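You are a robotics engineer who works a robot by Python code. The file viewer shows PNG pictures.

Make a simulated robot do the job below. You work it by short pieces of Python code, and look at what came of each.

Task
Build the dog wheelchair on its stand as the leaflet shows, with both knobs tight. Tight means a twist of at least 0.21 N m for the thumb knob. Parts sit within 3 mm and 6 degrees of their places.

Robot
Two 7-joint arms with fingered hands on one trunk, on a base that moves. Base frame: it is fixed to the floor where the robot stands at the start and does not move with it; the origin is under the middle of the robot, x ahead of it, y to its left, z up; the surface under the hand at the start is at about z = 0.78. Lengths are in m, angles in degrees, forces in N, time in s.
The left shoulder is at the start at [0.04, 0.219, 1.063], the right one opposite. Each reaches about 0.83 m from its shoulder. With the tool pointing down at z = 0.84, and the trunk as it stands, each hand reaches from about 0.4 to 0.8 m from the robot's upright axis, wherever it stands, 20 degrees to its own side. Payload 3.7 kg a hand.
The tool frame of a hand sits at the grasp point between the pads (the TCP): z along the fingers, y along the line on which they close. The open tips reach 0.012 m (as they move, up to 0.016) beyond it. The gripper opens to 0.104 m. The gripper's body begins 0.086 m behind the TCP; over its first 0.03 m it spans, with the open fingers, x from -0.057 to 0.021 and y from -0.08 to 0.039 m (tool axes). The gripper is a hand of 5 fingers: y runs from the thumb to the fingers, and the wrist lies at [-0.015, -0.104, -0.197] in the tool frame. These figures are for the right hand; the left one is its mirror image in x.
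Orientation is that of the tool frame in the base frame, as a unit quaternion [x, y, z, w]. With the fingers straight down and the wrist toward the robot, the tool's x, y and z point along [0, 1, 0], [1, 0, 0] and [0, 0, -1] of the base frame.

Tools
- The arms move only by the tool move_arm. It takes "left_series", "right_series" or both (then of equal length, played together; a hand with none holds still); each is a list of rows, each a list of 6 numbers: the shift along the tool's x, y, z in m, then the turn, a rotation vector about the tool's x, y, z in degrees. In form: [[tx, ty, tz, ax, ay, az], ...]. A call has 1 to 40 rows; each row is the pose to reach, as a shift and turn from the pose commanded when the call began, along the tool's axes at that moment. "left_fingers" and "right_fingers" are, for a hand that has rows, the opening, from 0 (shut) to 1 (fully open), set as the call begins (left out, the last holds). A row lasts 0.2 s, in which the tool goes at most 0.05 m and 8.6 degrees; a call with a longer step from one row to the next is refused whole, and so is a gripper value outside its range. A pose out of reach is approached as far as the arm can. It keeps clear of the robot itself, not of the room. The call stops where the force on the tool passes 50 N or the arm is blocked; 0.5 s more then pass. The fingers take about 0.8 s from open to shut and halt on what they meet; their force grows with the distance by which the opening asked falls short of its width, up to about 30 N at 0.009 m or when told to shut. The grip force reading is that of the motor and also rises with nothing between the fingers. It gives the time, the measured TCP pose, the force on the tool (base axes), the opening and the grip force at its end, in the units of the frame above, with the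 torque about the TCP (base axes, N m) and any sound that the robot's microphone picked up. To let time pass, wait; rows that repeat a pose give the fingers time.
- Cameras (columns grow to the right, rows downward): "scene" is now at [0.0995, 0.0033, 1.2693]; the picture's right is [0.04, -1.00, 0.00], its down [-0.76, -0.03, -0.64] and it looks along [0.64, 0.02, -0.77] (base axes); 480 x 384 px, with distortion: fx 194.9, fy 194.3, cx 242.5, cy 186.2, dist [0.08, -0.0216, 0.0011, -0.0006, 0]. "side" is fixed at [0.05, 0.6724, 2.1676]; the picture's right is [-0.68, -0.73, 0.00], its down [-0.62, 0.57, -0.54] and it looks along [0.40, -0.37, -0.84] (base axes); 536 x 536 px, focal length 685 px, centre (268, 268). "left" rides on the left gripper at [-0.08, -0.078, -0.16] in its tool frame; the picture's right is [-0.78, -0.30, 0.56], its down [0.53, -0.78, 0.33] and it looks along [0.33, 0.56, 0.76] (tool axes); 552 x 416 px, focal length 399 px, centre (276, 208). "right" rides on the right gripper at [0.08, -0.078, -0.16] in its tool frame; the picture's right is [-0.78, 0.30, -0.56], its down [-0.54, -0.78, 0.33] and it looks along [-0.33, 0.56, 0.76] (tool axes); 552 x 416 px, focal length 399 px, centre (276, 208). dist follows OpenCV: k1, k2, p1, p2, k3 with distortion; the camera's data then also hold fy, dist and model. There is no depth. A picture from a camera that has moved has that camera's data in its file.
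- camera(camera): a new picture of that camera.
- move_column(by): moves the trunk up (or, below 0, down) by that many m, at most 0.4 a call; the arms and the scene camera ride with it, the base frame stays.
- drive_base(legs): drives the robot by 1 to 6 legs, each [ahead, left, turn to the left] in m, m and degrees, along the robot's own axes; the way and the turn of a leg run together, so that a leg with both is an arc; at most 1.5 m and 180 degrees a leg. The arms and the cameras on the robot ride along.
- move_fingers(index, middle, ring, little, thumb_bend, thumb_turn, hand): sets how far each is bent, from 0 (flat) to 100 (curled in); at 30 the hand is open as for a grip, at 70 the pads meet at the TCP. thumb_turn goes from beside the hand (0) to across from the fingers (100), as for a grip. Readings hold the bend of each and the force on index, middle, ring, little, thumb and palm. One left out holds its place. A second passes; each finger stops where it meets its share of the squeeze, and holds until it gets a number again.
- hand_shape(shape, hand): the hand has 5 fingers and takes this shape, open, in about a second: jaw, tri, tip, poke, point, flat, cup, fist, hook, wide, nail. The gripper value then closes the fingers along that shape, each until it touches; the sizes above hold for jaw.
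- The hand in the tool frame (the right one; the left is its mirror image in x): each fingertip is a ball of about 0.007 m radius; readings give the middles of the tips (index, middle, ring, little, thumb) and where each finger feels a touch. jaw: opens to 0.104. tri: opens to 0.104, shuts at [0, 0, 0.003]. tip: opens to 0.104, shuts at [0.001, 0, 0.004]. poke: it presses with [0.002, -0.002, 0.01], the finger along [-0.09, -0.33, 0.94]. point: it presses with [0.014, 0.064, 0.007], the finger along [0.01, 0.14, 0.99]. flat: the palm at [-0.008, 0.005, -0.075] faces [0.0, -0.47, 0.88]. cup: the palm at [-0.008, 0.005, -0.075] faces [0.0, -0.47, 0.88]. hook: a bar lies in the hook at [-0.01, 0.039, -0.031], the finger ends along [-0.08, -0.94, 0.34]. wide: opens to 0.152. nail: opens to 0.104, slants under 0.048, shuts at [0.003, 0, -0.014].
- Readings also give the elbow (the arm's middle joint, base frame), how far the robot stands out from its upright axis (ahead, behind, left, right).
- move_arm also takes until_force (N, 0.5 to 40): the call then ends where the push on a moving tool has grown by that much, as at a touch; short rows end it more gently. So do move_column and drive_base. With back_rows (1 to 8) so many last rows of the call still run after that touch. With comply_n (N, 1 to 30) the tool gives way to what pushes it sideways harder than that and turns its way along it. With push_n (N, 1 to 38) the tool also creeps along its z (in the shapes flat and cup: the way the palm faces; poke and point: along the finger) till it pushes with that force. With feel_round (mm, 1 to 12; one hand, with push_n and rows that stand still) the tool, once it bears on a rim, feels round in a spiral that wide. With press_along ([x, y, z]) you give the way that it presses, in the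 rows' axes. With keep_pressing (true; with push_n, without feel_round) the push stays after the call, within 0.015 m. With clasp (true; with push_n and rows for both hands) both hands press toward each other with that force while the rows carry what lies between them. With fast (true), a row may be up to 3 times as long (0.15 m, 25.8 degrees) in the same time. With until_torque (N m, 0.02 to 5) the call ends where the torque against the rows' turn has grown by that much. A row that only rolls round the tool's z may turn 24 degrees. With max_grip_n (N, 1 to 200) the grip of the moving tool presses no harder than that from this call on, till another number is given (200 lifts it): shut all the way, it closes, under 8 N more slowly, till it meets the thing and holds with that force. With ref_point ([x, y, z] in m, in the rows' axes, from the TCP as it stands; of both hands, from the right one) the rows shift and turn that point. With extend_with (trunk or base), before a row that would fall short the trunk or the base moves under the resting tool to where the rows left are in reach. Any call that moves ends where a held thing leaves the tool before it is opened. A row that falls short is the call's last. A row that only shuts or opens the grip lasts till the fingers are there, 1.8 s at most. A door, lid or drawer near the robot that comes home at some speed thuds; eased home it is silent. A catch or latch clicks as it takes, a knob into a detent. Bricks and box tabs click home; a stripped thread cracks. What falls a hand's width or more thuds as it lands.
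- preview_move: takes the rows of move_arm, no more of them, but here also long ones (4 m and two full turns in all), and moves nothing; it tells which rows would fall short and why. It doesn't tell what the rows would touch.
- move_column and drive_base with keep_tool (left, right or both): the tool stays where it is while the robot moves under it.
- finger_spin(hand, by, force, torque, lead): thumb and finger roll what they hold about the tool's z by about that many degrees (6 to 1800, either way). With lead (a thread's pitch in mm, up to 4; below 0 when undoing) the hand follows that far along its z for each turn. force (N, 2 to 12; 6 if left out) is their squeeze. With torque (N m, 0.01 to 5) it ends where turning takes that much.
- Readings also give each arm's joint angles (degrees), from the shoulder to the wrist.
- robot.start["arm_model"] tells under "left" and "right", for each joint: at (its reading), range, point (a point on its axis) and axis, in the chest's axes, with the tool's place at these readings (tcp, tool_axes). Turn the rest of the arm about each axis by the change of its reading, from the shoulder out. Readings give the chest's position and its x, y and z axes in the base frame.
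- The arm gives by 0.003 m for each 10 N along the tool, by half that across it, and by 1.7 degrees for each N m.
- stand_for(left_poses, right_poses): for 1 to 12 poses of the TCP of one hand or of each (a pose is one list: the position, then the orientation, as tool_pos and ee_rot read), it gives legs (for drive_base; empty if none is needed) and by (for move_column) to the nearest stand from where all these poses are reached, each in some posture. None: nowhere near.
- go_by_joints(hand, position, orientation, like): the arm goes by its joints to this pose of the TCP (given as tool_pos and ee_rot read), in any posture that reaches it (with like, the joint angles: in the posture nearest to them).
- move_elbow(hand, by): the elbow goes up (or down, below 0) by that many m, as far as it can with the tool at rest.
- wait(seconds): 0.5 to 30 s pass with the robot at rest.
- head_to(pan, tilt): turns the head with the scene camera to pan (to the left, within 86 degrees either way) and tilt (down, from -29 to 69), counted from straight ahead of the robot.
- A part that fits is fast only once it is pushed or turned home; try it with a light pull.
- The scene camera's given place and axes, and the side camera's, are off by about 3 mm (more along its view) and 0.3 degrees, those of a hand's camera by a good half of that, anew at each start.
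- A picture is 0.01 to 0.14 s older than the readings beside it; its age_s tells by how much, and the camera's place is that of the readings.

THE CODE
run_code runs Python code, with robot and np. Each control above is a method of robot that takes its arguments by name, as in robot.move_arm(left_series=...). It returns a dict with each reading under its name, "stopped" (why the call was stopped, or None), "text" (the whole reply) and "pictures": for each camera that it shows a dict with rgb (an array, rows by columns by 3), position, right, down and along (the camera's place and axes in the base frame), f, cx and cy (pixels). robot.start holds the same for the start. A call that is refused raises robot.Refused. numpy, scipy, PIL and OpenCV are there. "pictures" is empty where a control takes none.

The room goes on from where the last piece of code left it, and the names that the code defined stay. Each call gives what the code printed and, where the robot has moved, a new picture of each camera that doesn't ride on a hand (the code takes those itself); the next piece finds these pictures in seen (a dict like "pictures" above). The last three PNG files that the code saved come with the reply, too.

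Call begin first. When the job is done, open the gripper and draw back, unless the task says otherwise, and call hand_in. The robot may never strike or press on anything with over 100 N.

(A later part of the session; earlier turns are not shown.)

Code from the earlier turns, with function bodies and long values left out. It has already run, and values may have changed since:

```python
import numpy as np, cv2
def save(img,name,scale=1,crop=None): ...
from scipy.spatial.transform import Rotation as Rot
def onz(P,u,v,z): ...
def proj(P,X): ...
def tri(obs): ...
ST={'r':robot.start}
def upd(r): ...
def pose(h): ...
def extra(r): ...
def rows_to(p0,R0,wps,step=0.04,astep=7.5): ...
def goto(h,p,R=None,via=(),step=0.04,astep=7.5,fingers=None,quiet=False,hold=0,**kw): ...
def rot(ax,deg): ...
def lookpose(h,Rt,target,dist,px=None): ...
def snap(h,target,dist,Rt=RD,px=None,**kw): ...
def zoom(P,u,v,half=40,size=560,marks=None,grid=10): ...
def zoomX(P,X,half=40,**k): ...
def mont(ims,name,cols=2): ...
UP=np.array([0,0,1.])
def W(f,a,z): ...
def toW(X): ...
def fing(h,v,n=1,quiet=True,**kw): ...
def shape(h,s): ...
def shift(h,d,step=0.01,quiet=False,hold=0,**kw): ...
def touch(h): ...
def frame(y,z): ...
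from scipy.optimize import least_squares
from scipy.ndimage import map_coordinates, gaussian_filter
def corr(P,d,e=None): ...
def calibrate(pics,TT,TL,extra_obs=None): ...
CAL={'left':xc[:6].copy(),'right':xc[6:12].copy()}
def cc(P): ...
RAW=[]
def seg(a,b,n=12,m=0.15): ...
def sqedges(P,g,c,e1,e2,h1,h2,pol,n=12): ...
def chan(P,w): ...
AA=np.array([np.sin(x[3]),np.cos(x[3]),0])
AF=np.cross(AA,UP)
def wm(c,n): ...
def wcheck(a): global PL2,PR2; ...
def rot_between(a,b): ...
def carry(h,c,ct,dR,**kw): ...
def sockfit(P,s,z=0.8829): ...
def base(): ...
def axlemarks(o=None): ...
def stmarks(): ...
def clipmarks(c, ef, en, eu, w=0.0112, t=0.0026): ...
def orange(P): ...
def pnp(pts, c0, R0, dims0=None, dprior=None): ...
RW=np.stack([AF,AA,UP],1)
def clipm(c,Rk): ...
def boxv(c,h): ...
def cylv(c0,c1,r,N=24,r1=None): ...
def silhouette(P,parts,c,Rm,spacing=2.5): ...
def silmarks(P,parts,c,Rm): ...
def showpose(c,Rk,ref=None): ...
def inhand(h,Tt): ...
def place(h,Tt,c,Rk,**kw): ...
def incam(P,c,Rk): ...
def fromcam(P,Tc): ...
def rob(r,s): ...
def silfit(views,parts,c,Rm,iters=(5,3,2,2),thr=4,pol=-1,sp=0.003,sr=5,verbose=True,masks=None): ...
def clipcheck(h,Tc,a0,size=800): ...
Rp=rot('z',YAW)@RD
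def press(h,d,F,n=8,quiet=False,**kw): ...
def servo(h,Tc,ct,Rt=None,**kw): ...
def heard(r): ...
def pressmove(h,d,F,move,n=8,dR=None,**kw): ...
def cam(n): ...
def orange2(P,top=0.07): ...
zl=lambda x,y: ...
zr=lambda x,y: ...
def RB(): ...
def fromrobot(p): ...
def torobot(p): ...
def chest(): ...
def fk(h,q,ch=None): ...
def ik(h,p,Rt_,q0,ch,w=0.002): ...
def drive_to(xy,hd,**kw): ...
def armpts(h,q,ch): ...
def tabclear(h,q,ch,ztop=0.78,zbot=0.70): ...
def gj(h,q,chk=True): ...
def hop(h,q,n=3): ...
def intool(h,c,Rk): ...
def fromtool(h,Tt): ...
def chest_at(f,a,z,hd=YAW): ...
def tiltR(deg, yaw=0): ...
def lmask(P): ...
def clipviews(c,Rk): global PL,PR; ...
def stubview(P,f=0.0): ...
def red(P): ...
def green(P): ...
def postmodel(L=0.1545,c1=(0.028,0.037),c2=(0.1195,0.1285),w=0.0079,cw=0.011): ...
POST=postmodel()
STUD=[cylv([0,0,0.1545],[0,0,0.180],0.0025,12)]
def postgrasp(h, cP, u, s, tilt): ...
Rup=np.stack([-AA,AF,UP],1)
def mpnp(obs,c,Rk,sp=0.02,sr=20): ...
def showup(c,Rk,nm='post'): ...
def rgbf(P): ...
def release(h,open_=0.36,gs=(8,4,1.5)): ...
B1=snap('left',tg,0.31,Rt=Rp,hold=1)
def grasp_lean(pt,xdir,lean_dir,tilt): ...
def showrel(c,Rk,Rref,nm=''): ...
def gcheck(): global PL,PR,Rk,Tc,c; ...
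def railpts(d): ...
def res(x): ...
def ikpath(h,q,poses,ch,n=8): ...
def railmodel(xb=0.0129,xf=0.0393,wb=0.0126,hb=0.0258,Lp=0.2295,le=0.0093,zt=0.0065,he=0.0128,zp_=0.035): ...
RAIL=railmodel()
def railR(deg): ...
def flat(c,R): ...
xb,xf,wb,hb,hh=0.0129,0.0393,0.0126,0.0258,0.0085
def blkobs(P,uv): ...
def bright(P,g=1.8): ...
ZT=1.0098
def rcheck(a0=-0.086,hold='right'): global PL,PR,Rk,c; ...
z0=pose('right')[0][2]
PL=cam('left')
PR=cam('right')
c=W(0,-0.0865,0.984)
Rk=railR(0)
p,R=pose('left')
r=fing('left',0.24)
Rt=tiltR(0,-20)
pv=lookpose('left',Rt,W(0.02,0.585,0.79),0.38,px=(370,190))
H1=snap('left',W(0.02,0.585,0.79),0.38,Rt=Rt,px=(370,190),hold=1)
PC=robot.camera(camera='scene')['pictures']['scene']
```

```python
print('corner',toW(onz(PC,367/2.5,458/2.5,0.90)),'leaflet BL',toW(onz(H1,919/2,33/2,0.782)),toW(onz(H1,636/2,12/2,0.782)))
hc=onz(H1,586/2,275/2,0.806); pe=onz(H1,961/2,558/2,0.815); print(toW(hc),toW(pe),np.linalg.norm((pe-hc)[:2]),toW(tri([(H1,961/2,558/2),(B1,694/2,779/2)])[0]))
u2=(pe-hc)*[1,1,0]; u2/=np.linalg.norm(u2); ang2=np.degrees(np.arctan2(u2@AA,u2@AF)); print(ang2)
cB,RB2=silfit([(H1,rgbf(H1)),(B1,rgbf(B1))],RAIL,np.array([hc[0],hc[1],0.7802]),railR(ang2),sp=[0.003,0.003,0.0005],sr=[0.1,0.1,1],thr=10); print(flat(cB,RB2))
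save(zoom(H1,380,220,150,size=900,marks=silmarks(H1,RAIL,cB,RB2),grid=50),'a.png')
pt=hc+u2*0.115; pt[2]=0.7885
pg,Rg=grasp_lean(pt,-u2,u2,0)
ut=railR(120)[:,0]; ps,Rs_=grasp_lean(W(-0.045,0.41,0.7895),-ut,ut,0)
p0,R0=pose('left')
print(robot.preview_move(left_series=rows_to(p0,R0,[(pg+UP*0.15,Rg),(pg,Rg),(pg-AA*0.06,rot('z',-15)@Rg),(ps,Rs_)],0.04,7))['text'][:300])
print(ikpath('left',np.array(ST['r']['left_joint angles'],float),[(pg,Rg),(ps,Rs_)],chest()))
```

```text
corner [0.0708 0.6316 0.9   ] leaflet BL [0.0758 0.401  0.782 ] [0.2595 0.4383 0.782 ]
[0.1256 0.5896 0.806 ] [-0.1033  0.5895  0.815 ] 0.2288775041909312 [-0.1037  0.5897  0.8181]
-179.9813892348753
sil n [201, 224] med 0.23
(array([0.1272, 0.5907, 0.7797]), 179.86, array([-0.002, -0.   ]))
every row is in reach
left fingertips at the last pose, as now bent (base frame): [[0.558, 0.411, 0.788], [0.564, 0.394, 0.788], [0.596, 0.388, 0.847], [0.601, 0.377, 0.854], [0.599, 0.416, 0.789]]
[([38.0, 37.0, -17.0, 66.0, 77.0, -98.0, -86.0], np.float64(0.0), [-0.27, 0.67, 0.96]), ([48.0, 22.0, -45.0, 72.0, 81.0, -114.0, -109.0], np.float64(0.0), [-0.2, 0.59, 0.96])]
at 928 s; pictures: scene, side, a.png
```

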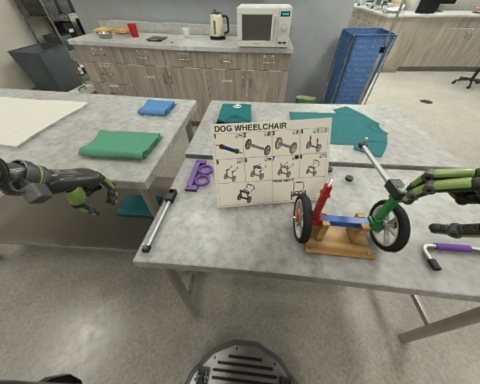

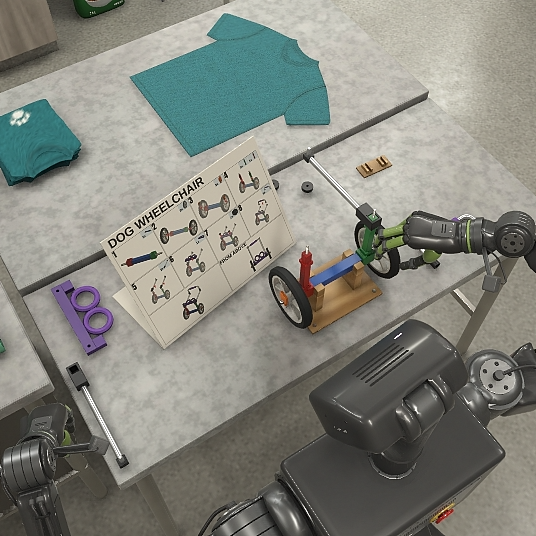

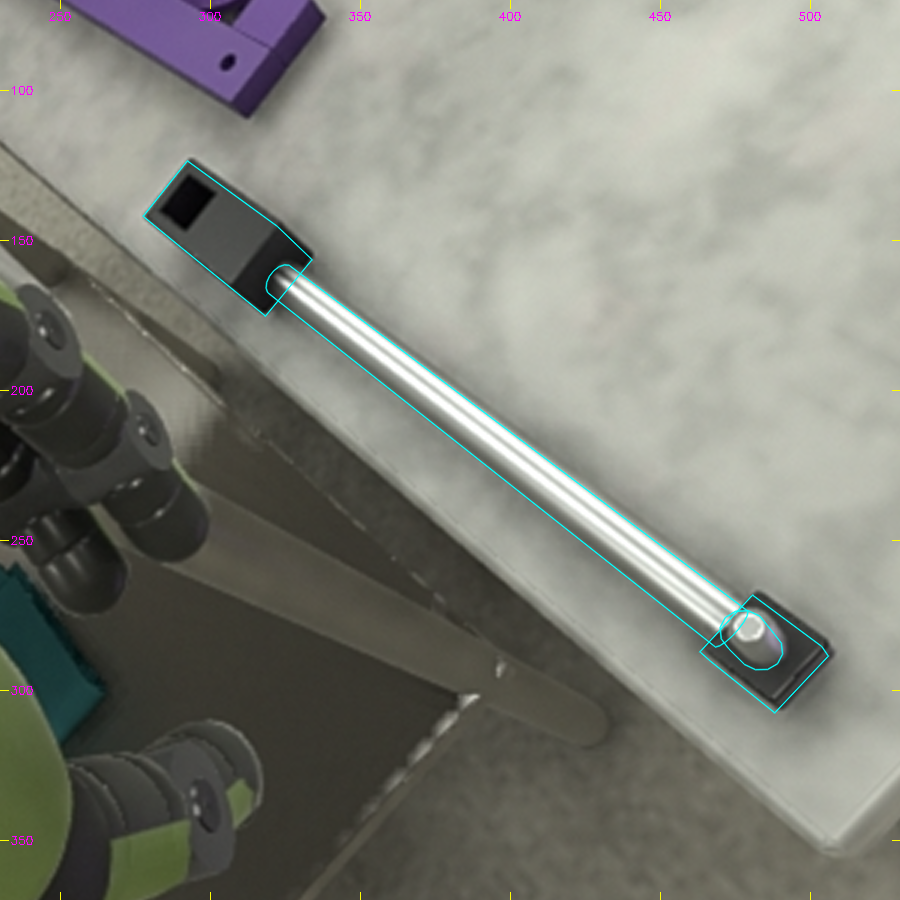

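```python
pt=cB+u2*0.14; pt[2]=0.7885; pt=pt-AA*0.0005
pg,Rg=grasp_lean(pt,-u2,u2,0)
r=goto('left',pg+UP*0.02,Rg,via=[(W(-0.03,0.60,0.95),Rg)],step=0.02,astep=6,hold=1,until_force=5); print(toW(r['left_elbow']))
P=cam('left'); save(zoom(P,340,208,210,size=800,marks=silmarks(P,RAIL,cB,RB2),grid=50),'a.png')
print((pose('left')[0]-pg)@RW)
```

```text
left pos [0.6444 0.5816 0.8105] q [0.996, -0.088, -0.002, 0.003] F [-0.7, 0.1, -0.3] M [0.0, 0.0, 0.01] gap 0.025 grip 0.0 ff [0.0, 0.0, 0.0, 0.0, 0.1, 0.0] J [38.1, 48.3, -29.4, 75.0, 92.1, -90.8, -80.6]
>> left joints allow a turn about the tool's z of: [110.0, -160.0]
[-0.2879  0.7158  0.9925]
[ 0.0002 -0.0017  0.0185]
at 937 s; pictures: scene, side, a.png
```

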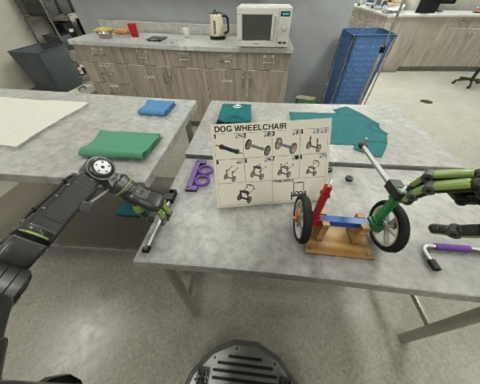

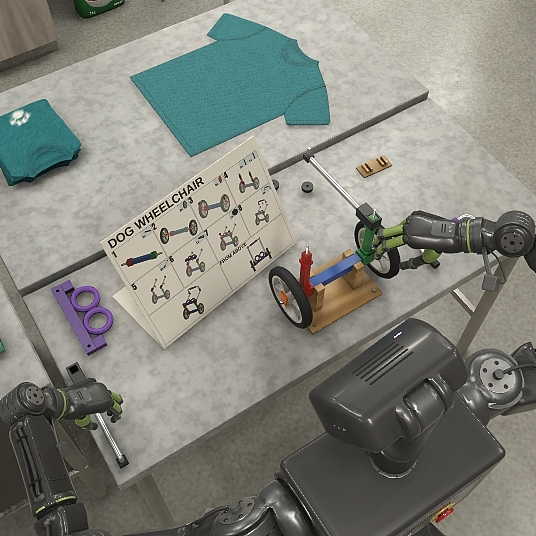

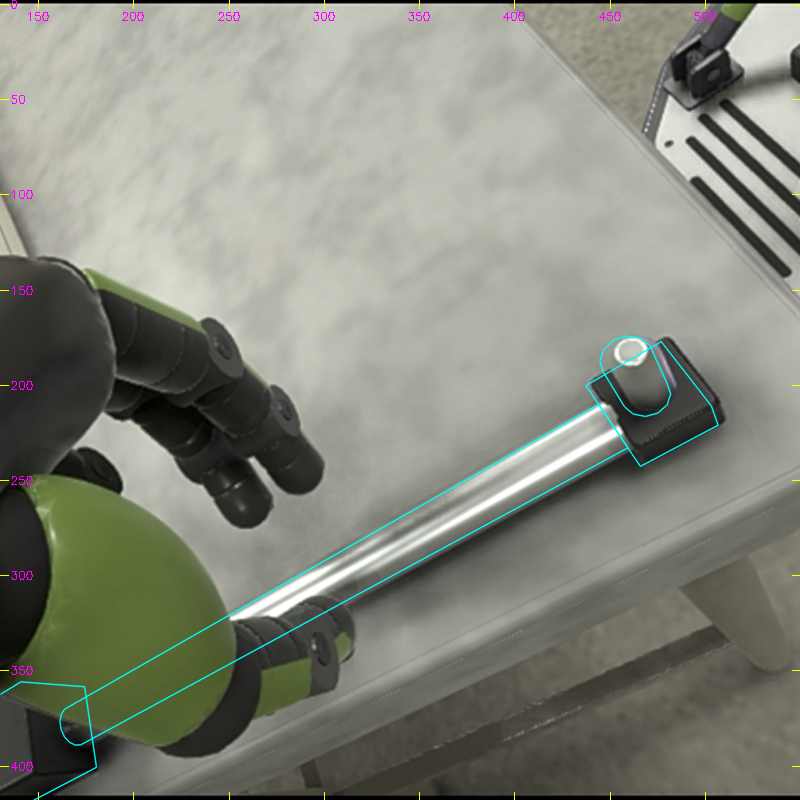

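```python
r=shift('left',AA*0.001,quiet=True)
r=shift('left',-UP*0.024,step=0.003,until_force=2.5); touch('left')
r=shift('left',UP*0.0007,quiet=True)
r=fing('left',0.0,n=3,max_grip_n=12,quiet=False); touch('left')
p,R=pose('left'); z=p[2]+0.001
if r['left_finger_gap']>0.005:
    wps=[(W(-0.045,0.555,z),rot('z',-5)@R),(W(-0.06,0.535,z),rot('z',-30)@R)]
    r=goto('left',*wps[-1],via=wps[:-1],step=0.006,astep=2.5,until_force=6,hold=1); touch('left')
    P=cam('left'); save(P,'a.png',1.5)
```

```text
left pos [0.6442 0.5826 0.7922] q [0.996, -0.088, -0.002, 0.003] F [1.0, 0.4, -1.0] M [-0.01, -0.02, 0.0] gap 0.025 grip 0.0 ff [0.1, 0.0, 0.0, 0.0, 0.0, 0.1] J [37.1, 47.3, -29.7, 72.8, 91.3, -89.5, -82.9]
STOPPED stopped in row 8 (left hand): the force on the tool changed by as much as was asked; the commanded pose now lies on the row's line, as far along as the tool got
>> left joints allow a turn about the tool's z of: [100.0, -160.0] | stopped in row 8 (left hand): the force on the tool changed by as much as was asked; the commanded pose now lies on the row's line, as far along as the tool got
[] [[-8.3, 20.1, 3.9], [9.2, 19.4, 4.0], [24.7, -7.4, -55.2], [37.6, -8.3, -62.2], [0.4, -19.3, 2.8]]
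left pos [0.6435 0.5808 0.7936] q [0.996, -0.088, -0.002, 0.003] F [0.5, 0.2, 1.1] M [-0.01, 0.0, -0.04] gap 0.0074 grip 12.4 ff [5.1, 6.4, 0.0, 0.0, 11.8, 0.0] J [36.8, 47.6, -29.6, 73.4, 91.4, -89.4, -82.7]
>> left joints allow a turn about the tool's z of: [110.0, -160.0]
['left_touch: [[-0.0086, 0.0069, 0.0047], [0.0088, 0.0065, 0.0055], -, -, [0.001, -0.0075, 0.0049]]'] [[-8.1, 12.5, 3.6], [8.9, 11.7, 4.1], [25.0, -6.9, -63.4], [35.8, -7.8, -67.9], [0.6, -11.9, 3.5]]
left pos [0.5888 0.5389 0.7938] q [0.939, -0.343, -0.003, 0.002] F [-0.1, 0.7, -0.6] M [-0.04, -0.01, 0.0] gap 0.008 grip 12.0 ff [5.4, 5.4, 0.1, 0.1, 10.8, 0.0] J [38.9, 44.1, -36.3, 80.6, 91.5, -101.7, -96.5]
>> left joints allow a turn about the tool's z of: [100.0, -210.0]
['left_touch: [[-0.0088, 0.0081, 0.0044], [0.0094, 0.0074, 0.005], -, -, [0.0001, -0.0055, 0.0047]]'] [[-8.1, 12.5, 3.6], [9.2, 10.8, 3.8], [24.7, -5.4, -64.9], [36.5, -5.0, -69.8], [0.2, -10.8, 3.0]]
at 946 s; pictures: scene, side, a.png
```

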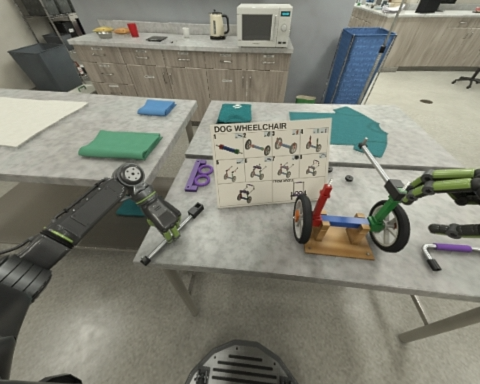

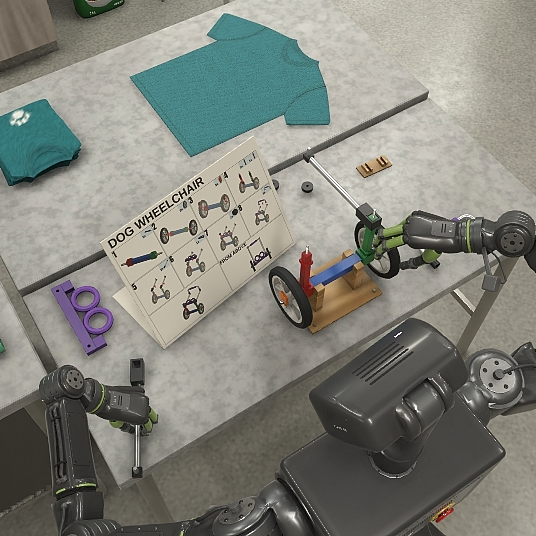

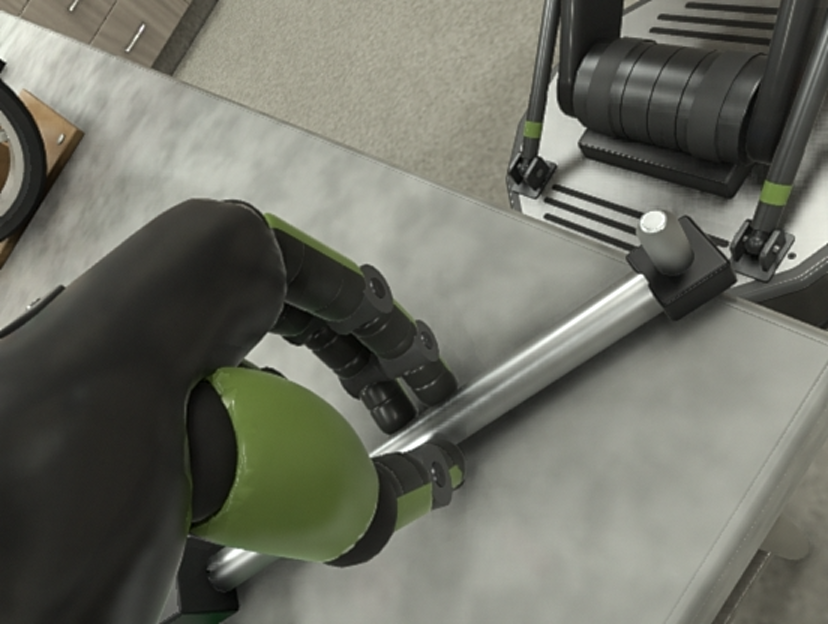

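```python
wps=[(W(-0.064,0.522,z),rot('z',-60)@R),(W(-0.058,0.43,z),rot('z',-60)@R)]
r=goto('left',*wps[-1],via=wps[:-1],step=0.006,astep=2.5,until_force=6,hold=1); touch('left')
P=cam('left'); save(P,'a.png',1.5)
```

```text
left pos [0.5732 0.4331 0.7946] q [0.82, -0.572, -0.006, 0.0] F [0.3, 0.1, 0.4] M [0.04, -0.03, 0.02] gap 0.0081 grip 11.4 ff [4.9, 5.6, 0.1, 0.0, 10.2, 0.0] J [58.0, 32.4, -66.3, 76.3, 98.1, -101.7, -107.8]
>> left joints allow a turn about the tool's z of: [90.0, -190.0]
['left_touch: [[-0.0087, 0.0068, 0.0048], [0.0085, 0.005, 0.0054], -, -, [0.0002, -0.0068, 0.0055]]'] [[-8.1, 12.5, 3.6], [9.8, 11.1, 4.1], [24.7, -5.4, -64.9], [36.5, -5.0, -69.8], [0.0, -12.3, 3.1]]
at 953 s; pictures: scene, side, a.png
```

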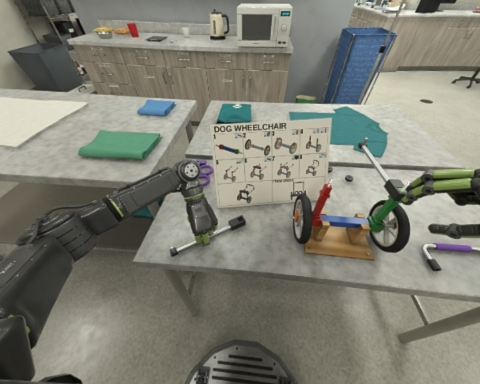

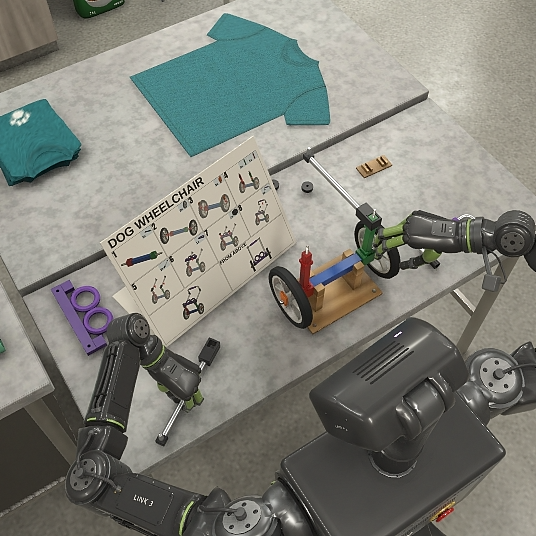

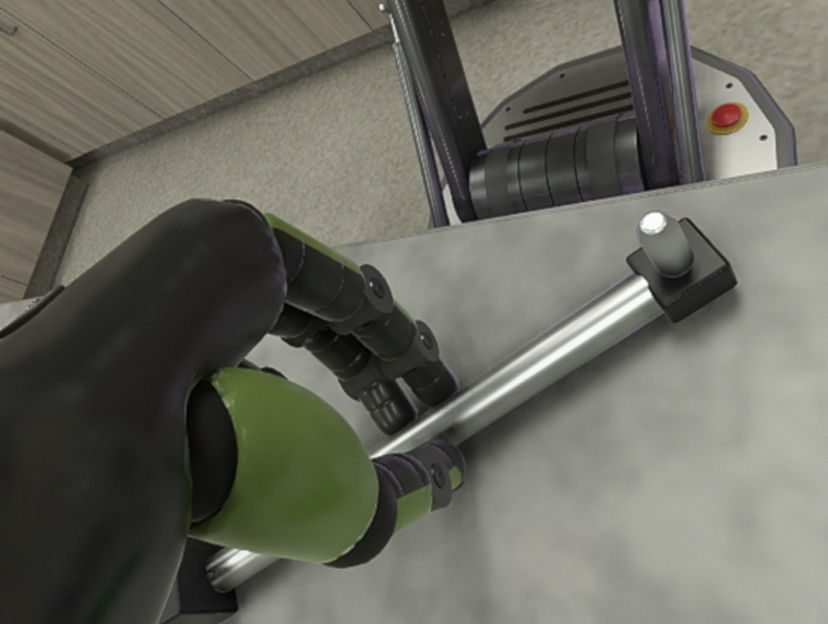

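```python
r=fing('left',0.42,n=2); p,R=pose('left')
r=shift('left',UP*0.10,step=0.02,quiet=True,max_grip_n=200)
ut=railR(120)[:,0]; cb=W(-0.058,0.43,0.78)-ut*0.14
Rg=frame(np.cross(-UP,ut),-UP); pb=cb+ut*0.012
r=goto('left',W(-0.05,0.39,0.92),rot('z',-40)@Rp,step=0.03,astep=7,hold=1); E4=cam('left')
r=goto('left',pb+UP*0.075,Rg,step=0.02,astep=6,hold=1); E5=cam('left')
cA,RA=silfit([(E4,rgbf(E4)),(E5,rgbf(E5))],RAIL[:1],cb,railR(120),sp=[0.005,0.005,0.001],sr=[0.1,0.1,3],thr=10,iters=(12,8,5,3,2)); print(flat(cA,RA))
mont([zoom(A,340,208,210,size=700,marks=silmarks(A,RAIL,cA,RA),grid=50) for A in (E4,E5)],'a.png')
```

```text
left pos [0.5734 0.3961 0.9198] q [0.941, 0.339, 0.004, 0.004] F [0.3, -0.3, 0.6] M [-0.01, -0.02, 0.03] gap 0.043 grip 0.0 ff [0.0, 0.1, 0.1, 0.0, 0.0, 0.0] J [64.7, 54.5, -67.2, 125.0, 61.7, -66.1, 28.6]
>> left joints allow a turn about the tool's z of: [200.0, -130.0]
left pos [0.6166 0.3124 0.8566] q [0.576, 0.817, 0.0, -0.001] F [0.2, 0.3, 0.1] M [-0.03, 0.03, 0.01] gap 0.043 grip 0.0 ff [0.0, 0.0, 0.1, 0.1, 0.0, 0.0] J [60.3, 17.3, -73.3, 102.8, 26.0, -110.6, 97.2]
>> left joints allow a turn about the tool's z of: [250.0, -80.0]
sil n [52, 98] med 0.37
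(array([0.0203, 0.3074, 0.7827]), 123.26, array([0.   , 0.001]))
at 962 s; pictures: scene, side, a.png
```

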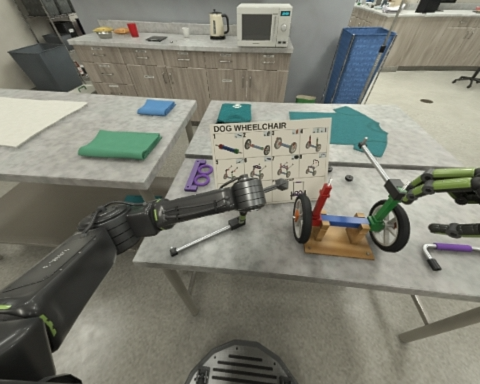

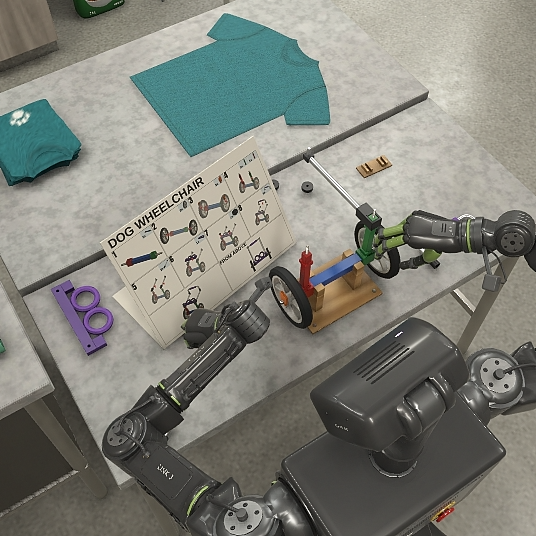

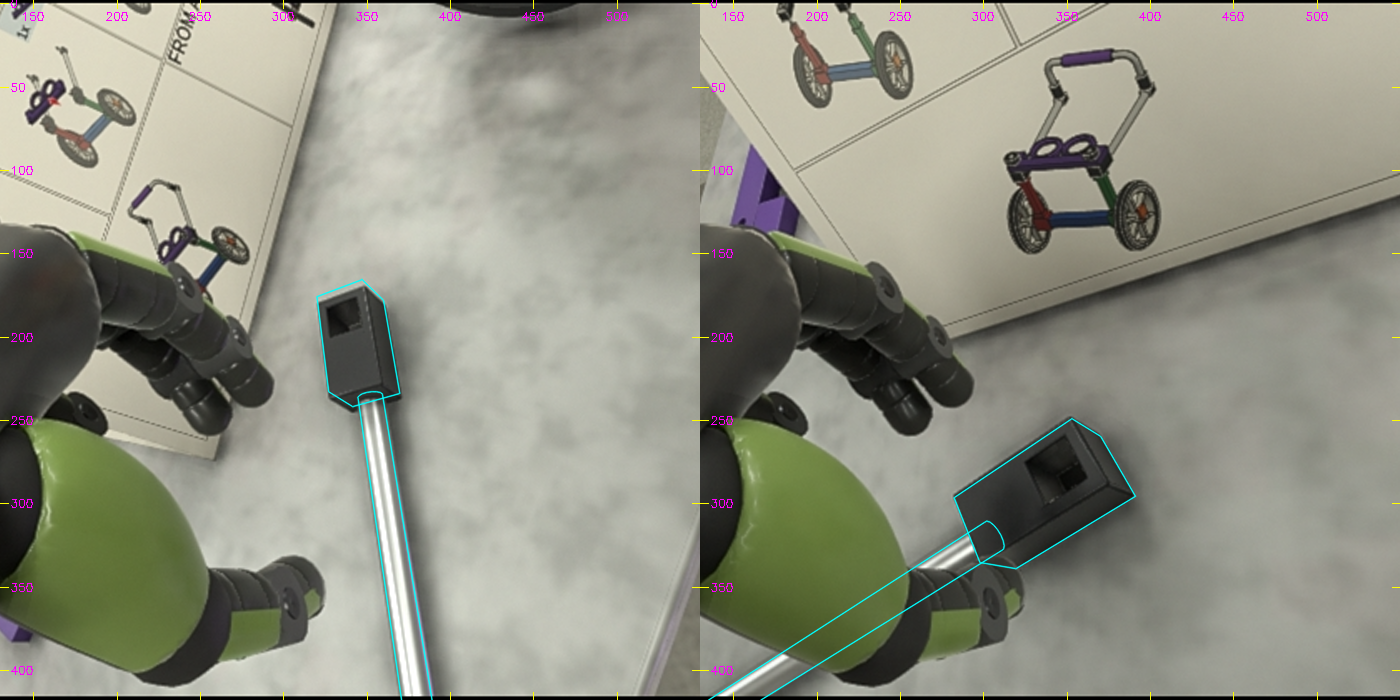

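```python
cA[2]=0.7802
cb,Rb2=silfit([(E5,rgbf(E5))],RAIL[:1],cA,RA,sp=[0.005,0.005,0.0002],sr=[0.05,0.05,2],thr=10,iters=(4,3,2)); print(flat(cb,Rb2))
t1=onz(E4,353,240,0.7865); t2=onz(E4,380,414,0.7865); us=(t2-t1)/np.linalg.norm(t2-t1); ang=np.degrees(np.arctan2(us@AA,us@AF)); print(ang)
pt=cb+us*0.012; pt[2]=0.795
pg,Rg=grasp_lean(pt,us,us,0)
r=fing('left',0.38)
r=goto('left',pg+UP*0.03,Rg,step=0.02,quiet=True)
r=shift('left',pg-pose('left')[0],step=0.006,until_force=3,hold=1); touch('left')
r=fing('left',0.0,n=3,max_grip_n=24,quiet=False); touch('left')
P0=cam('left')
r=shift('left',UP*0.03,step=0.005,hold=1); touch('left')
P=cam('left')
mont([zoom(bright(P0),305,272,50,size=700),zoom(bright(P),305,272,50,size=700)],'a.png')
```

```text
sil n [69] med 0.17
(array([0.0205, 0.3082, 0.7803]), 123.31, array([0.   , 0.001]))
123.33967703232744
left pos [0.6215 0.3106 0.7968] q [0.549, 0.836, 0.001, -0.003] F [-0.6, 0.5, 0.0] M [0.0, 0.02, 0.01] gap 0.04 grip 0.0 ff [0.1, 0.0, 0.0, 0.1, 0.1, 0.1] J [55.8, 15.9, -76.6, 95.5, 21.4, -105.0, 100.9]
>> left joints allow a turn about the tool's z of: [240.0, -80.0]
[] [[-9.2, 28.0, 4.4], [7.4, 26.9, 4.1], [25.5, -7.1, -55.0], [35.2, -8.6, -61.7], [-0.3, -27.7, 3.2]]
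left pos [0.6219 0.3093 0.797 ] q [0.549, 0.836, 0.001, -0.003] F [-0.2, -0.2, -0.3] M [0.02, -0.01, -0.01] gap 0.0208 grip 24.3 ff [10.8, 10.2, 0.1, 0.1, 20.9, 0.0] J [55.8, 15.7, -76.7, 95.5, 21.3, -105.0, 100.9]
>> left joints allow a turn about the tool's z of: [240.0, -80.0]
['left_touch: [[-0.007, 0.0131, 0.0039], [0.0099, 0.0134, 0.0027], -, -, [0.0004, -0.0156, 0.0016]]'] [[-7.8, 17.8, 4.0], [9.8, 16.3, 3.1], [25.0, -7.0, -62.1], [35.0, -7.9, -68.0], [0.2, -20.1, 1.6]]
left pos [0.6228 0.3097 0.8265] q [0.549, 0.836, 0.0, -0.003] F [-0.7, -1.0, -0.1] M [-0.06, -0.01, 0.0] gap 0.0198 grip 24.4 ff [11.4, 10.6, 0.0, 0.0, 22.1, 0.0] J [58.5, 15.9, -75.1, 97.8, 23.9, -108.3, 100.2]
>> left joints allow a turn about the tool's z of: [250.0, -80.0]
['left_touch: [[-0.0091, 0.0122, 0.0041], [0.0094, 0.0136, 0.0033], -, -, [0.0004, -0.0151, 0.002]]'] [[-8.8, 17.0, 4.3], [10.3, 16.8, 4.4], [25.5, -4.9, -65.9], [37.2, -5.3, -70.0], [0.2, -20.9, 1.6]]
at 969 s; pictures: scene, side, a.png
```

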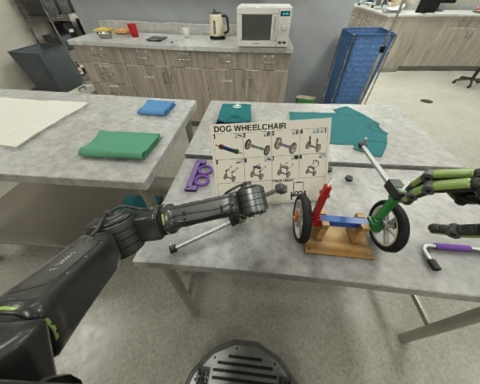

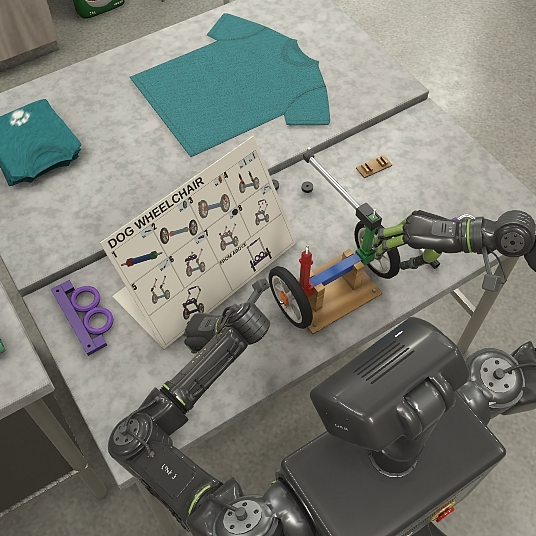

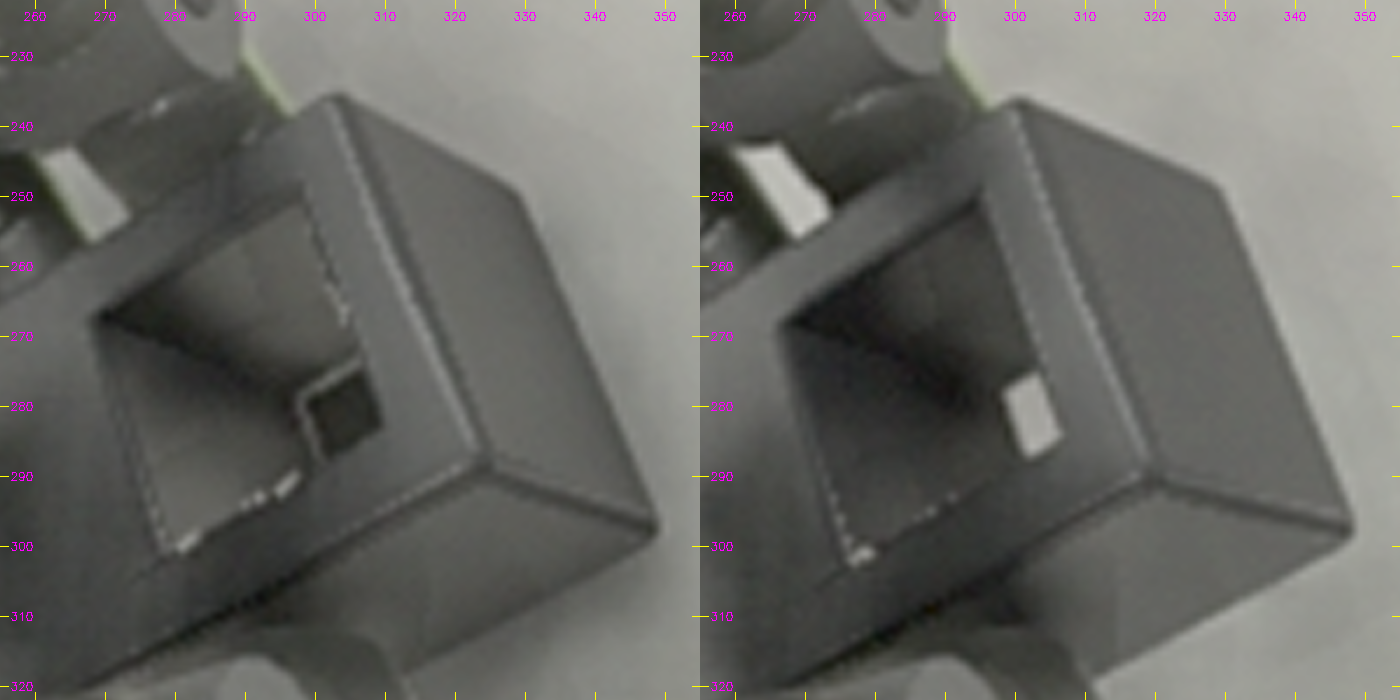

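```python
def blkobsL(P,uv): return [(P,(X[0],-X[1],X[2]),q) for P,X,q in blkobs(P,uv)]
c0,R0_=mpnp(blkobsL(P0,[(303,234.5),(324,288),(329.5,249),(298,249),(267.5,267.5),(279,301.5),(310,283),(350,297.5)]),cb,railR(ang),sp=[0.003,0.003,0.0005],sr=[0.2,0.2,1.0]); print(flat(c0,R0_))
c,Rk=fromcam(P,incam(P0,c0,R0_))
c,Rk=mpnp(blkobsL(P,[(300.5,235),(319.5,290),(329.5,248.5),(295,249.5),(265.5,268.5),(276,303),(307,284),(349,298)]),c,Rk,sp=0.001,sr=4); print(flat(c,Rk))
Tc=incam(P,c,Rk); Tp=intool('left',c,Rk)
PS=robot.camera(camera='side')['pictures']['side']
LF={}
for nm,a_,b_ in [('TL',(527/2.5,307/2.5),(99.5,239)),('TR',(828/2.5,294/2.5),(257.5,137.5)),('BL',(543/2.5,520/2.5),(165,347))]:
    X,e=tri([(PC,*a_),(PS,*b_)]); LF[nm]=X; print(nm,toW(X),e)
nL=np.cross(LF['TR']-LF['TL'],LF['BL']-LF['TL']); nL/=np.linalg.norm(nL); print(nL@RW)
for z in (0.984,1.0,1.02,1.04):
    X=W(0,0.084,z); print(z,((LF['TL']-X)@nL)/(AF@nL))
```

```text
res [[-0.1, 1.7], [-1.1, -1.2], [0.0, 1.6], [-0.0, -0.2], [0.9, -0.4], [0.3, -0.4], [0.9, -0.1], [-0.6, -0.6]]
(array([0.0196, 0.3065, 0.7806]), 122.99, array([-0.   , -0.001]))
res [[-0.4, 1.9], [-0.4, -0.9], [-0.3, 1.0], [0.1, 0.2], [0.8, -0.9], [0.5, -0.8], [0.4, 0.8], [-0.6, -1.0]]
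(array([0.0195, 0.3059, 0.8113]), 121.34, array([-0.054, -0.013]))
TL [0.2314 0.4309 1.0462] [0.0004 0.0004]
TR [0.2885 0.0249 1.0521] [0.0036 0.0036]
BL [0.0751 0.4031 0.7898] [0.0034 0.0034]
[ 0.8431  0.1111 -0.5261]
0.984 0.23826593682248873
1.0 0.24824967409160612
1.02 0.2607293456780028
1.04 0.27320901726439956
at 969 s; pictures: none, as the robot has not moved
```

```python
pics=[corr(P_,CAL[n]) for P_,n in RAW[-110:]]
ctr=(LF['TL']+LF['TR'])/2*0.6+0.4*(LF['BL']+(LF['TR']-LF['TL'])/2)
eu=(LF['TR']-LF['TL']); eu[2]=0; eu/=np.linalg.norm(eu); ev=np.cross(nL,eu); ev*=np.sign(-ev[2])
def leafimg(P,O,eu,ev,s=1.6):
    xs,ys=np.meshgrid(np.arange(0,420*s)/s/1000,np.arange(0,300*s)/s/1000)
    X=O+xs[...,None]*eu+ys[...,None]*ev; q=proj(P,X.reshape(-1,3)).reshape(*xs.shape,2).astype(np.float32)
    dep=(X-P['position'])@P['along']; q[dep<0.05]=-100
    return cv2.remap(P['rgb'],q[...,0],q[...,1],cv2.INTER_CUBIC),q
sel=[]
for i,P_ in enumerate(pics):
    im,q=leafimg(P_,LF['TL'],eu,ev,0.2); a=im.astype(int)
    good=((a.sum(2)>330)&(a[...,0]>a[...,2]+8)&(abs(a[...,0]-a[...,1])<20)).mean()
    if good>0.3 and all(np.linalg.norm(P_['position']-pics[j]['position'])>0.04 for j in sel): sel.append(i); print(i,round(good,2),toW(P_['position']).round(2))
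sift=cv2.SIFT_create(); F=[]
for i in sel:
    im,q=leafimg(pics[i],LF['TL'],eu,ev); k,d=sift.detectAndCompute(cv2.cvtColor(im,cv2.COLOR_RGB2GRAY),None); F.append((pics[i],q,k,d))
XS=[]
for a in range(len(F)):
    for b in range(a):
        if np.linalg.norm(F[a][0]['position']-F[b][0]['position'])<0.12 or F[a][3] is None or F[b][3] is None: continue
        for m,n_ in cv2.BFMatcher().knnMatch(F[a][3],F[b][3],k=2):
            pa,pb_=np.array(F[a][2][m.queryIdx].pt),np.array(F[b][2][m.trainIdx].pt)
            if m.distance<0.75*n_.distance and np.linalg.norm(pa-pb_)<20:
                ua=[map_coordinates(F[a][1][...,j],[[pa[1]],[pa[0]]],order=1)[0] for j in (0,1)]; ub=[map_coordinates(F[b][1][...,j],[[pb_[1]],[pb_[0]]],order=1)[0] for j in (0,1)]
                X,e=tri([(F[a][0],*ua),(F[b][0],*ub)])
                if e.max()<0.0015: XS.append(toW(X))
XS=np.array(XS); print(len(XS))
s=least_squares(lambda x:x[0]+x[1]*(XS[:,1]-0.084)+x[2]*(XS[:,2]-0.984)-XS[:,0],[0.24,-0.13,0.62],loss='cauchy',f_scale=0.002); print(s.x,np.median(np.abs(s.fun)))
LP=s.x
```

```text
4 0.35 [-0.08 -0.24  1.25]
33 0.35 [-0.25  0.14  1.01]
34 0.31 [-0.08  0.35  1.02]
46 0.32 [-0.08  0.35  0.95]
51 0.47 [-0.26  0.1   1.01]
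52 0.59 [-0.07 -0.03  1.15]
60 0.58 [-0.07 -0.03  1.09]
62 0.68 [-0.07 -0.08  1.12]
67 0.54 [-0.23  0.48  1.07]
69 0.64 [-0.09 -0.36  1.01]
93 0.47 [-0.07 -0.16  1.23]
95 0.53 [-0.08 -0.16  1.19]
4086
[ 0.2554 -0.1925  0.5894] 0.0017871486889073224
at 969 s; pictures: none, as the robot has not moved
```

```python
p,R=pose('left')
r=goto('left',W(-0.04,0.36,0.93),rot('z',-25)@R,via=[(p+UP*0.04,R)],step=0.02,astep=4,quiet=True); extra(r)
r=upd(robot.move_column(by=0.05)); print(r['chest position'])
r=goto('left',W(-0.06,0.38,1.10),rot('z',-60)@R,step=0.02,astep=4,quiet=True); extra(r)
c,Rk=fromtool('left',Tp); print(flat(c,Rk))
r=carry('left',c,W(-0.06,0.38,1.09),railR(0)@Rk.T,step=0.02,astep=4); print(toW(r['left_elbow']))
r=drive_to(W(-0.50,0.0,0)[:2],base()[2]); print(toW(pose('left')[0]),toW(pose('right')[0]))
```

```text
>> left joints allow a turn about the tool's z of: [250.0, -80.0]
[0.1312, 0.3413, 1.1996]
>> left joints allow a turn about the tool's z of: [210.0, -150.0]
(array([-0.0673,  0.3718,  1.0862]), 61.05, array([-0.054, -0.016]))
left pos [0.5724 0.3806 1.1035] q [0.997, -0.069, 0.028, -0.007] F [-0.5, 0.1, -1.0] M [0.04, 0.09, -0.02] gap 0.0206 grip 24.0 ff [11.9, 10.3, 0.1, 0.0, 22.2, 0.1] J [77.3, 42.9, -52.5, 105.3, 102.3, -86.6, -26.8]
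>> left joints allow a turn about the tool's z of: [150.0, -210.0]
[-0.1987  0.6889  1.158 ]
base [0.0571, 0.0946, -9.9] [-0.5048  0.0055  0.    ] [0.488, 0.318, 0.499, 0.59] None
[-0.0737  0.12    1.1037] [-0.1651 -0.2692  1.1474]
at 981 s; pictures: scene, side
```

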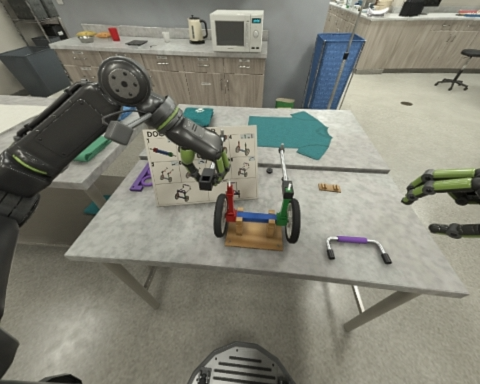

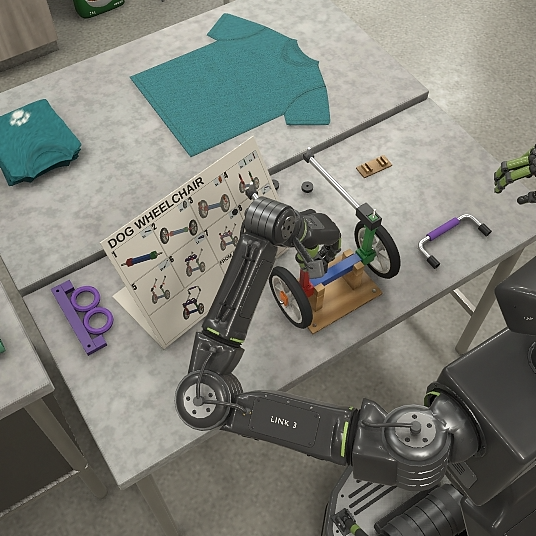

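```python
c,Rk=fromtool('left',Tp)
r=carry('left',c,W(0,0.084,1.09),railR(0)@Rk.T,step=0.02,quiet=True)
c,Rk=fromtool('left',Tp)
r=carry('left',c,W(0,0.084,1.052),railR(0)@Rk.T,step=0.015,hold=1); print(toW(r['left_elbow']))
r=shape('right','tip'); r=fing('right',0.1)
Rr_=tiltR(42,52); pv=W(-0.01,-0.135,1.085)
r=goto('right',pv,Rr_,via=[(pv-AA*0.06+UP*0.04,Rr_)],step=0.03,astep=6,hold=1)
PL=cam('left'); PR=cam('right')
c,Rk=fromcam(PL,Tc); print(flat(c,Rk))
cr=W(0.0,0.084,0.8553); pe=c+Rk@np.array([0.2295,0,0.02])
mont([zoom(bright(PL),305,272,50),zoomX(PL,W(0,0.084,1.0),40,marks=silmarks(PL,POST+STUD,cr,Rup)),zoomX(bright(PR),c+Rk[:,0]*0.013+UP*0.012,45),zoomX(bright(PR),pe,25,marks=silmarks(PR,RAIL,c,Rk))],'a.png')
```

```text
left pos [0.5768 0.0772 1.0672] q [0.997, -0.068, 0.029, -0.004] F [0.1, 0.1, -1.0] M [-0.01, 0.04, -0.03] gap 0.0196 grip 24.2 ff [11.3, 10.4, 0.0, 0.1, 21.8, 0.0] J [77.0, 30.2, -56.4, 85.3, 95.2, -84.4, -37.1]
>> left joints allow a turn about the tool's z of: [120.0, -220.0]
[-0.1846  0.3694  1.1447]
right pos [ 0.5195 -0.1308  1.0867] q [0.382, 0.852, 0.326, 0.147] F [-1.1, 0.9, 0.3] M [0.0, -0.02, 0.02] gap 0.0096 grip 0.0 ff [0.1, 0.0, 0.1, 0.0, 0.1, 0.0] J [88.3, 71.8, -95.8, 118.6, 129.2, -6.5, -44.2]
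>> right joints allow a turn about the tool's z of: [0.0, -180.0]
(array([-0.0036,  0.0832,  1.0509]), 0.1, array([ 0.001, -0.   ]))
at 990 s; pictures: scene, side, a.png
```

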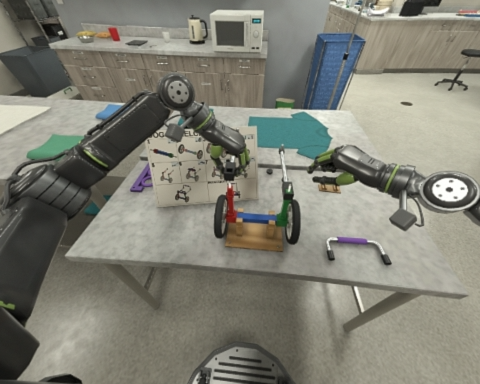

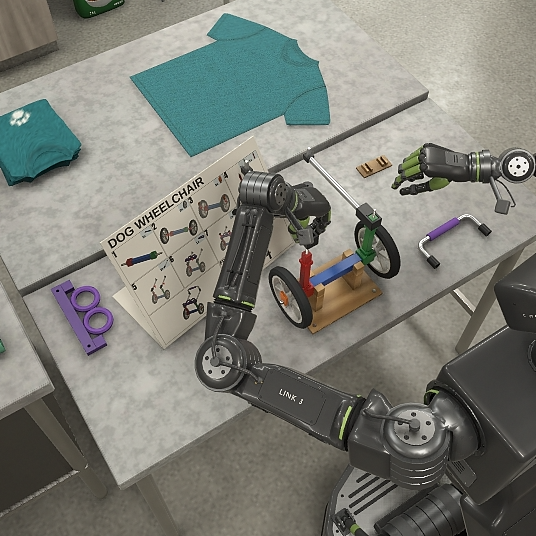

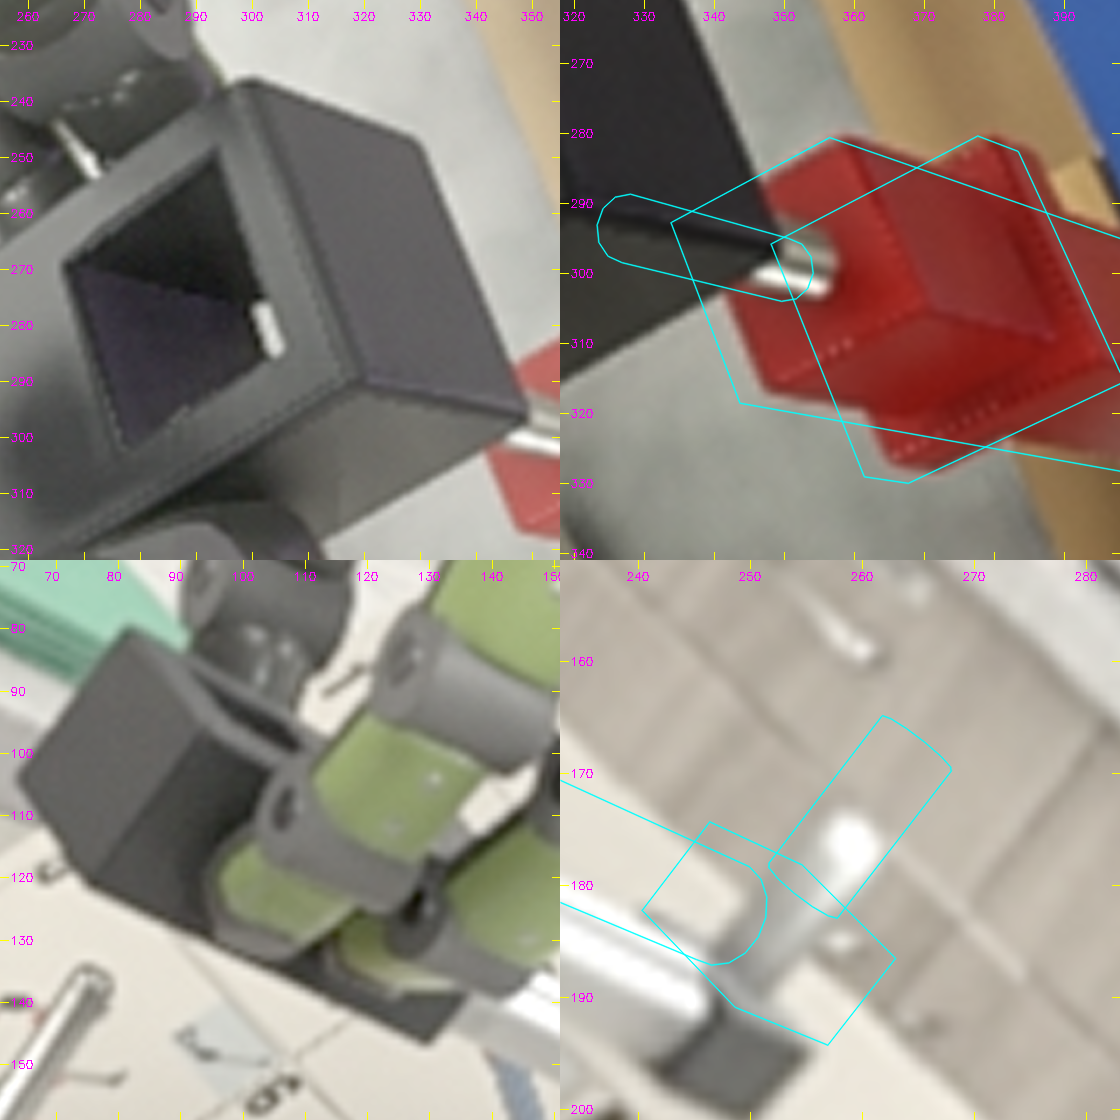

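```python
obs=blkobsL(PL,[(299.5,235.5),(318,290.5),(329.5,246.5),(294,249),(265.5,269.5),(277,303),(306,285),(349.5,296)])
obsR=[(PR,(-xb,wb,hb),(82,79)),(PR,(-xb,wb,0),(63.5,104)),(PR,(-xb,-wb,0),(74.5,120)),(PR,(-xb,-wb,hb),(93,95)),(PR,(xf,-wb,0),(130,147)),(PR,(0.2295,0,0.035),(259.5,175.5))]
c1,R1=mpnp(obs,c,Rk,sp=0.002,sr=3); print(flat(c1,R1))
c2,R2=mpnp(obs+obsR,c,Rk,sp=0.003,sr=5); print(flat(c2,R2))
pp=[toW(onz(PL,*q,ZT)) for q in [(359,279.5),(370.5,305.5),(347,317)]]; pc=(pp[0]+pp[2])/2; print(pp,pc)
Rm_=Rot.from_matrix([R1,R2]).mean().as_matrix(); cm=(c1+c2)/2
Tc=incam(PL,cm,Rm_)
r=carry('left',cm,W(pc[0],pc[1],1.045),railR(0)@Rm_.T,step=0.01,astep=2,quiet=True)
r=shift('left',-UP*0.028,step=0.005,until_force=2.5,hold=1)
PL=cam('left'); PR=cam('right')
c,Rk=fromcam(PL,Tc); print(flat(c,Rk)); cr=W(pc[0],pc[1],0.8553)
mont([zoom(bright(PL),315,275,60,size=700,marks=silmarks(PL,RAIL[:1],c,Rk)+silmarks(PL,POST,cr,Rup)),zoomX(PR,W(0.11,0.084,1.015),140,size=700,marks=silmarks(PR,RAIL,c,Rk),grid=50)],'a.png')
```

```text
res [[-0.9, 1.2], [0.3, -0.8], [0.1, 0.8], [-0.0, 0.7], [0.3, -1.5], [-0.5, -0.0], [0.7, 0.3], [-0.1, -0.5]]
(array([-0.0051,  0.0833,  1.0522]), -0.09, array([-0.04 , -0.021]))
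res [[-1.2, 1.7], [-0.5, -1.1], [0.1, 1.1], [-0.3, 1.1], [0.7, -1.4], [-0.3, -0.4], [0.1, 0.1], [-0.5, -0.8], [-0.9, -0.4], [-0.8, 1.2], [-0.8, 0.9], [0.2, -1.8], [-1.1, -0.4], [0.3, -0.1]]
(array([-0.0042,  0.0825,  1.0503]), -0.06, array([-0.053, -0.014]))
[array([-0.0096,  0.0762,  1.0098]), array([-0.0098,  0.0921,  1.0098]), array([0.0056, 0.092 , 1.0098])] [-0.002   0.0841  1.0098]
left pos [0.5778 0.0775 1.0339] q [0.996, -0.07, 0.054, -0.01] F [0.2, -0.3, -0.1] M [0.03, 0.08, 0.03] gap 0.0197 grip 23.3 ff [11.3, 11.4, 0.1, 0.0, 22.5, 0.0] J [72.8, 31.6, -57.7, 88.7, 90.9, -80.2, -38.6]
>> left joints allow a turn about the tool's z of: [130.0, -200.0]
(array([-0.0005,  0.0831,  1.0179]), -0.2, array([-0.   , -0.002]))
at 992 s; pictures: scene, side, a.png
```

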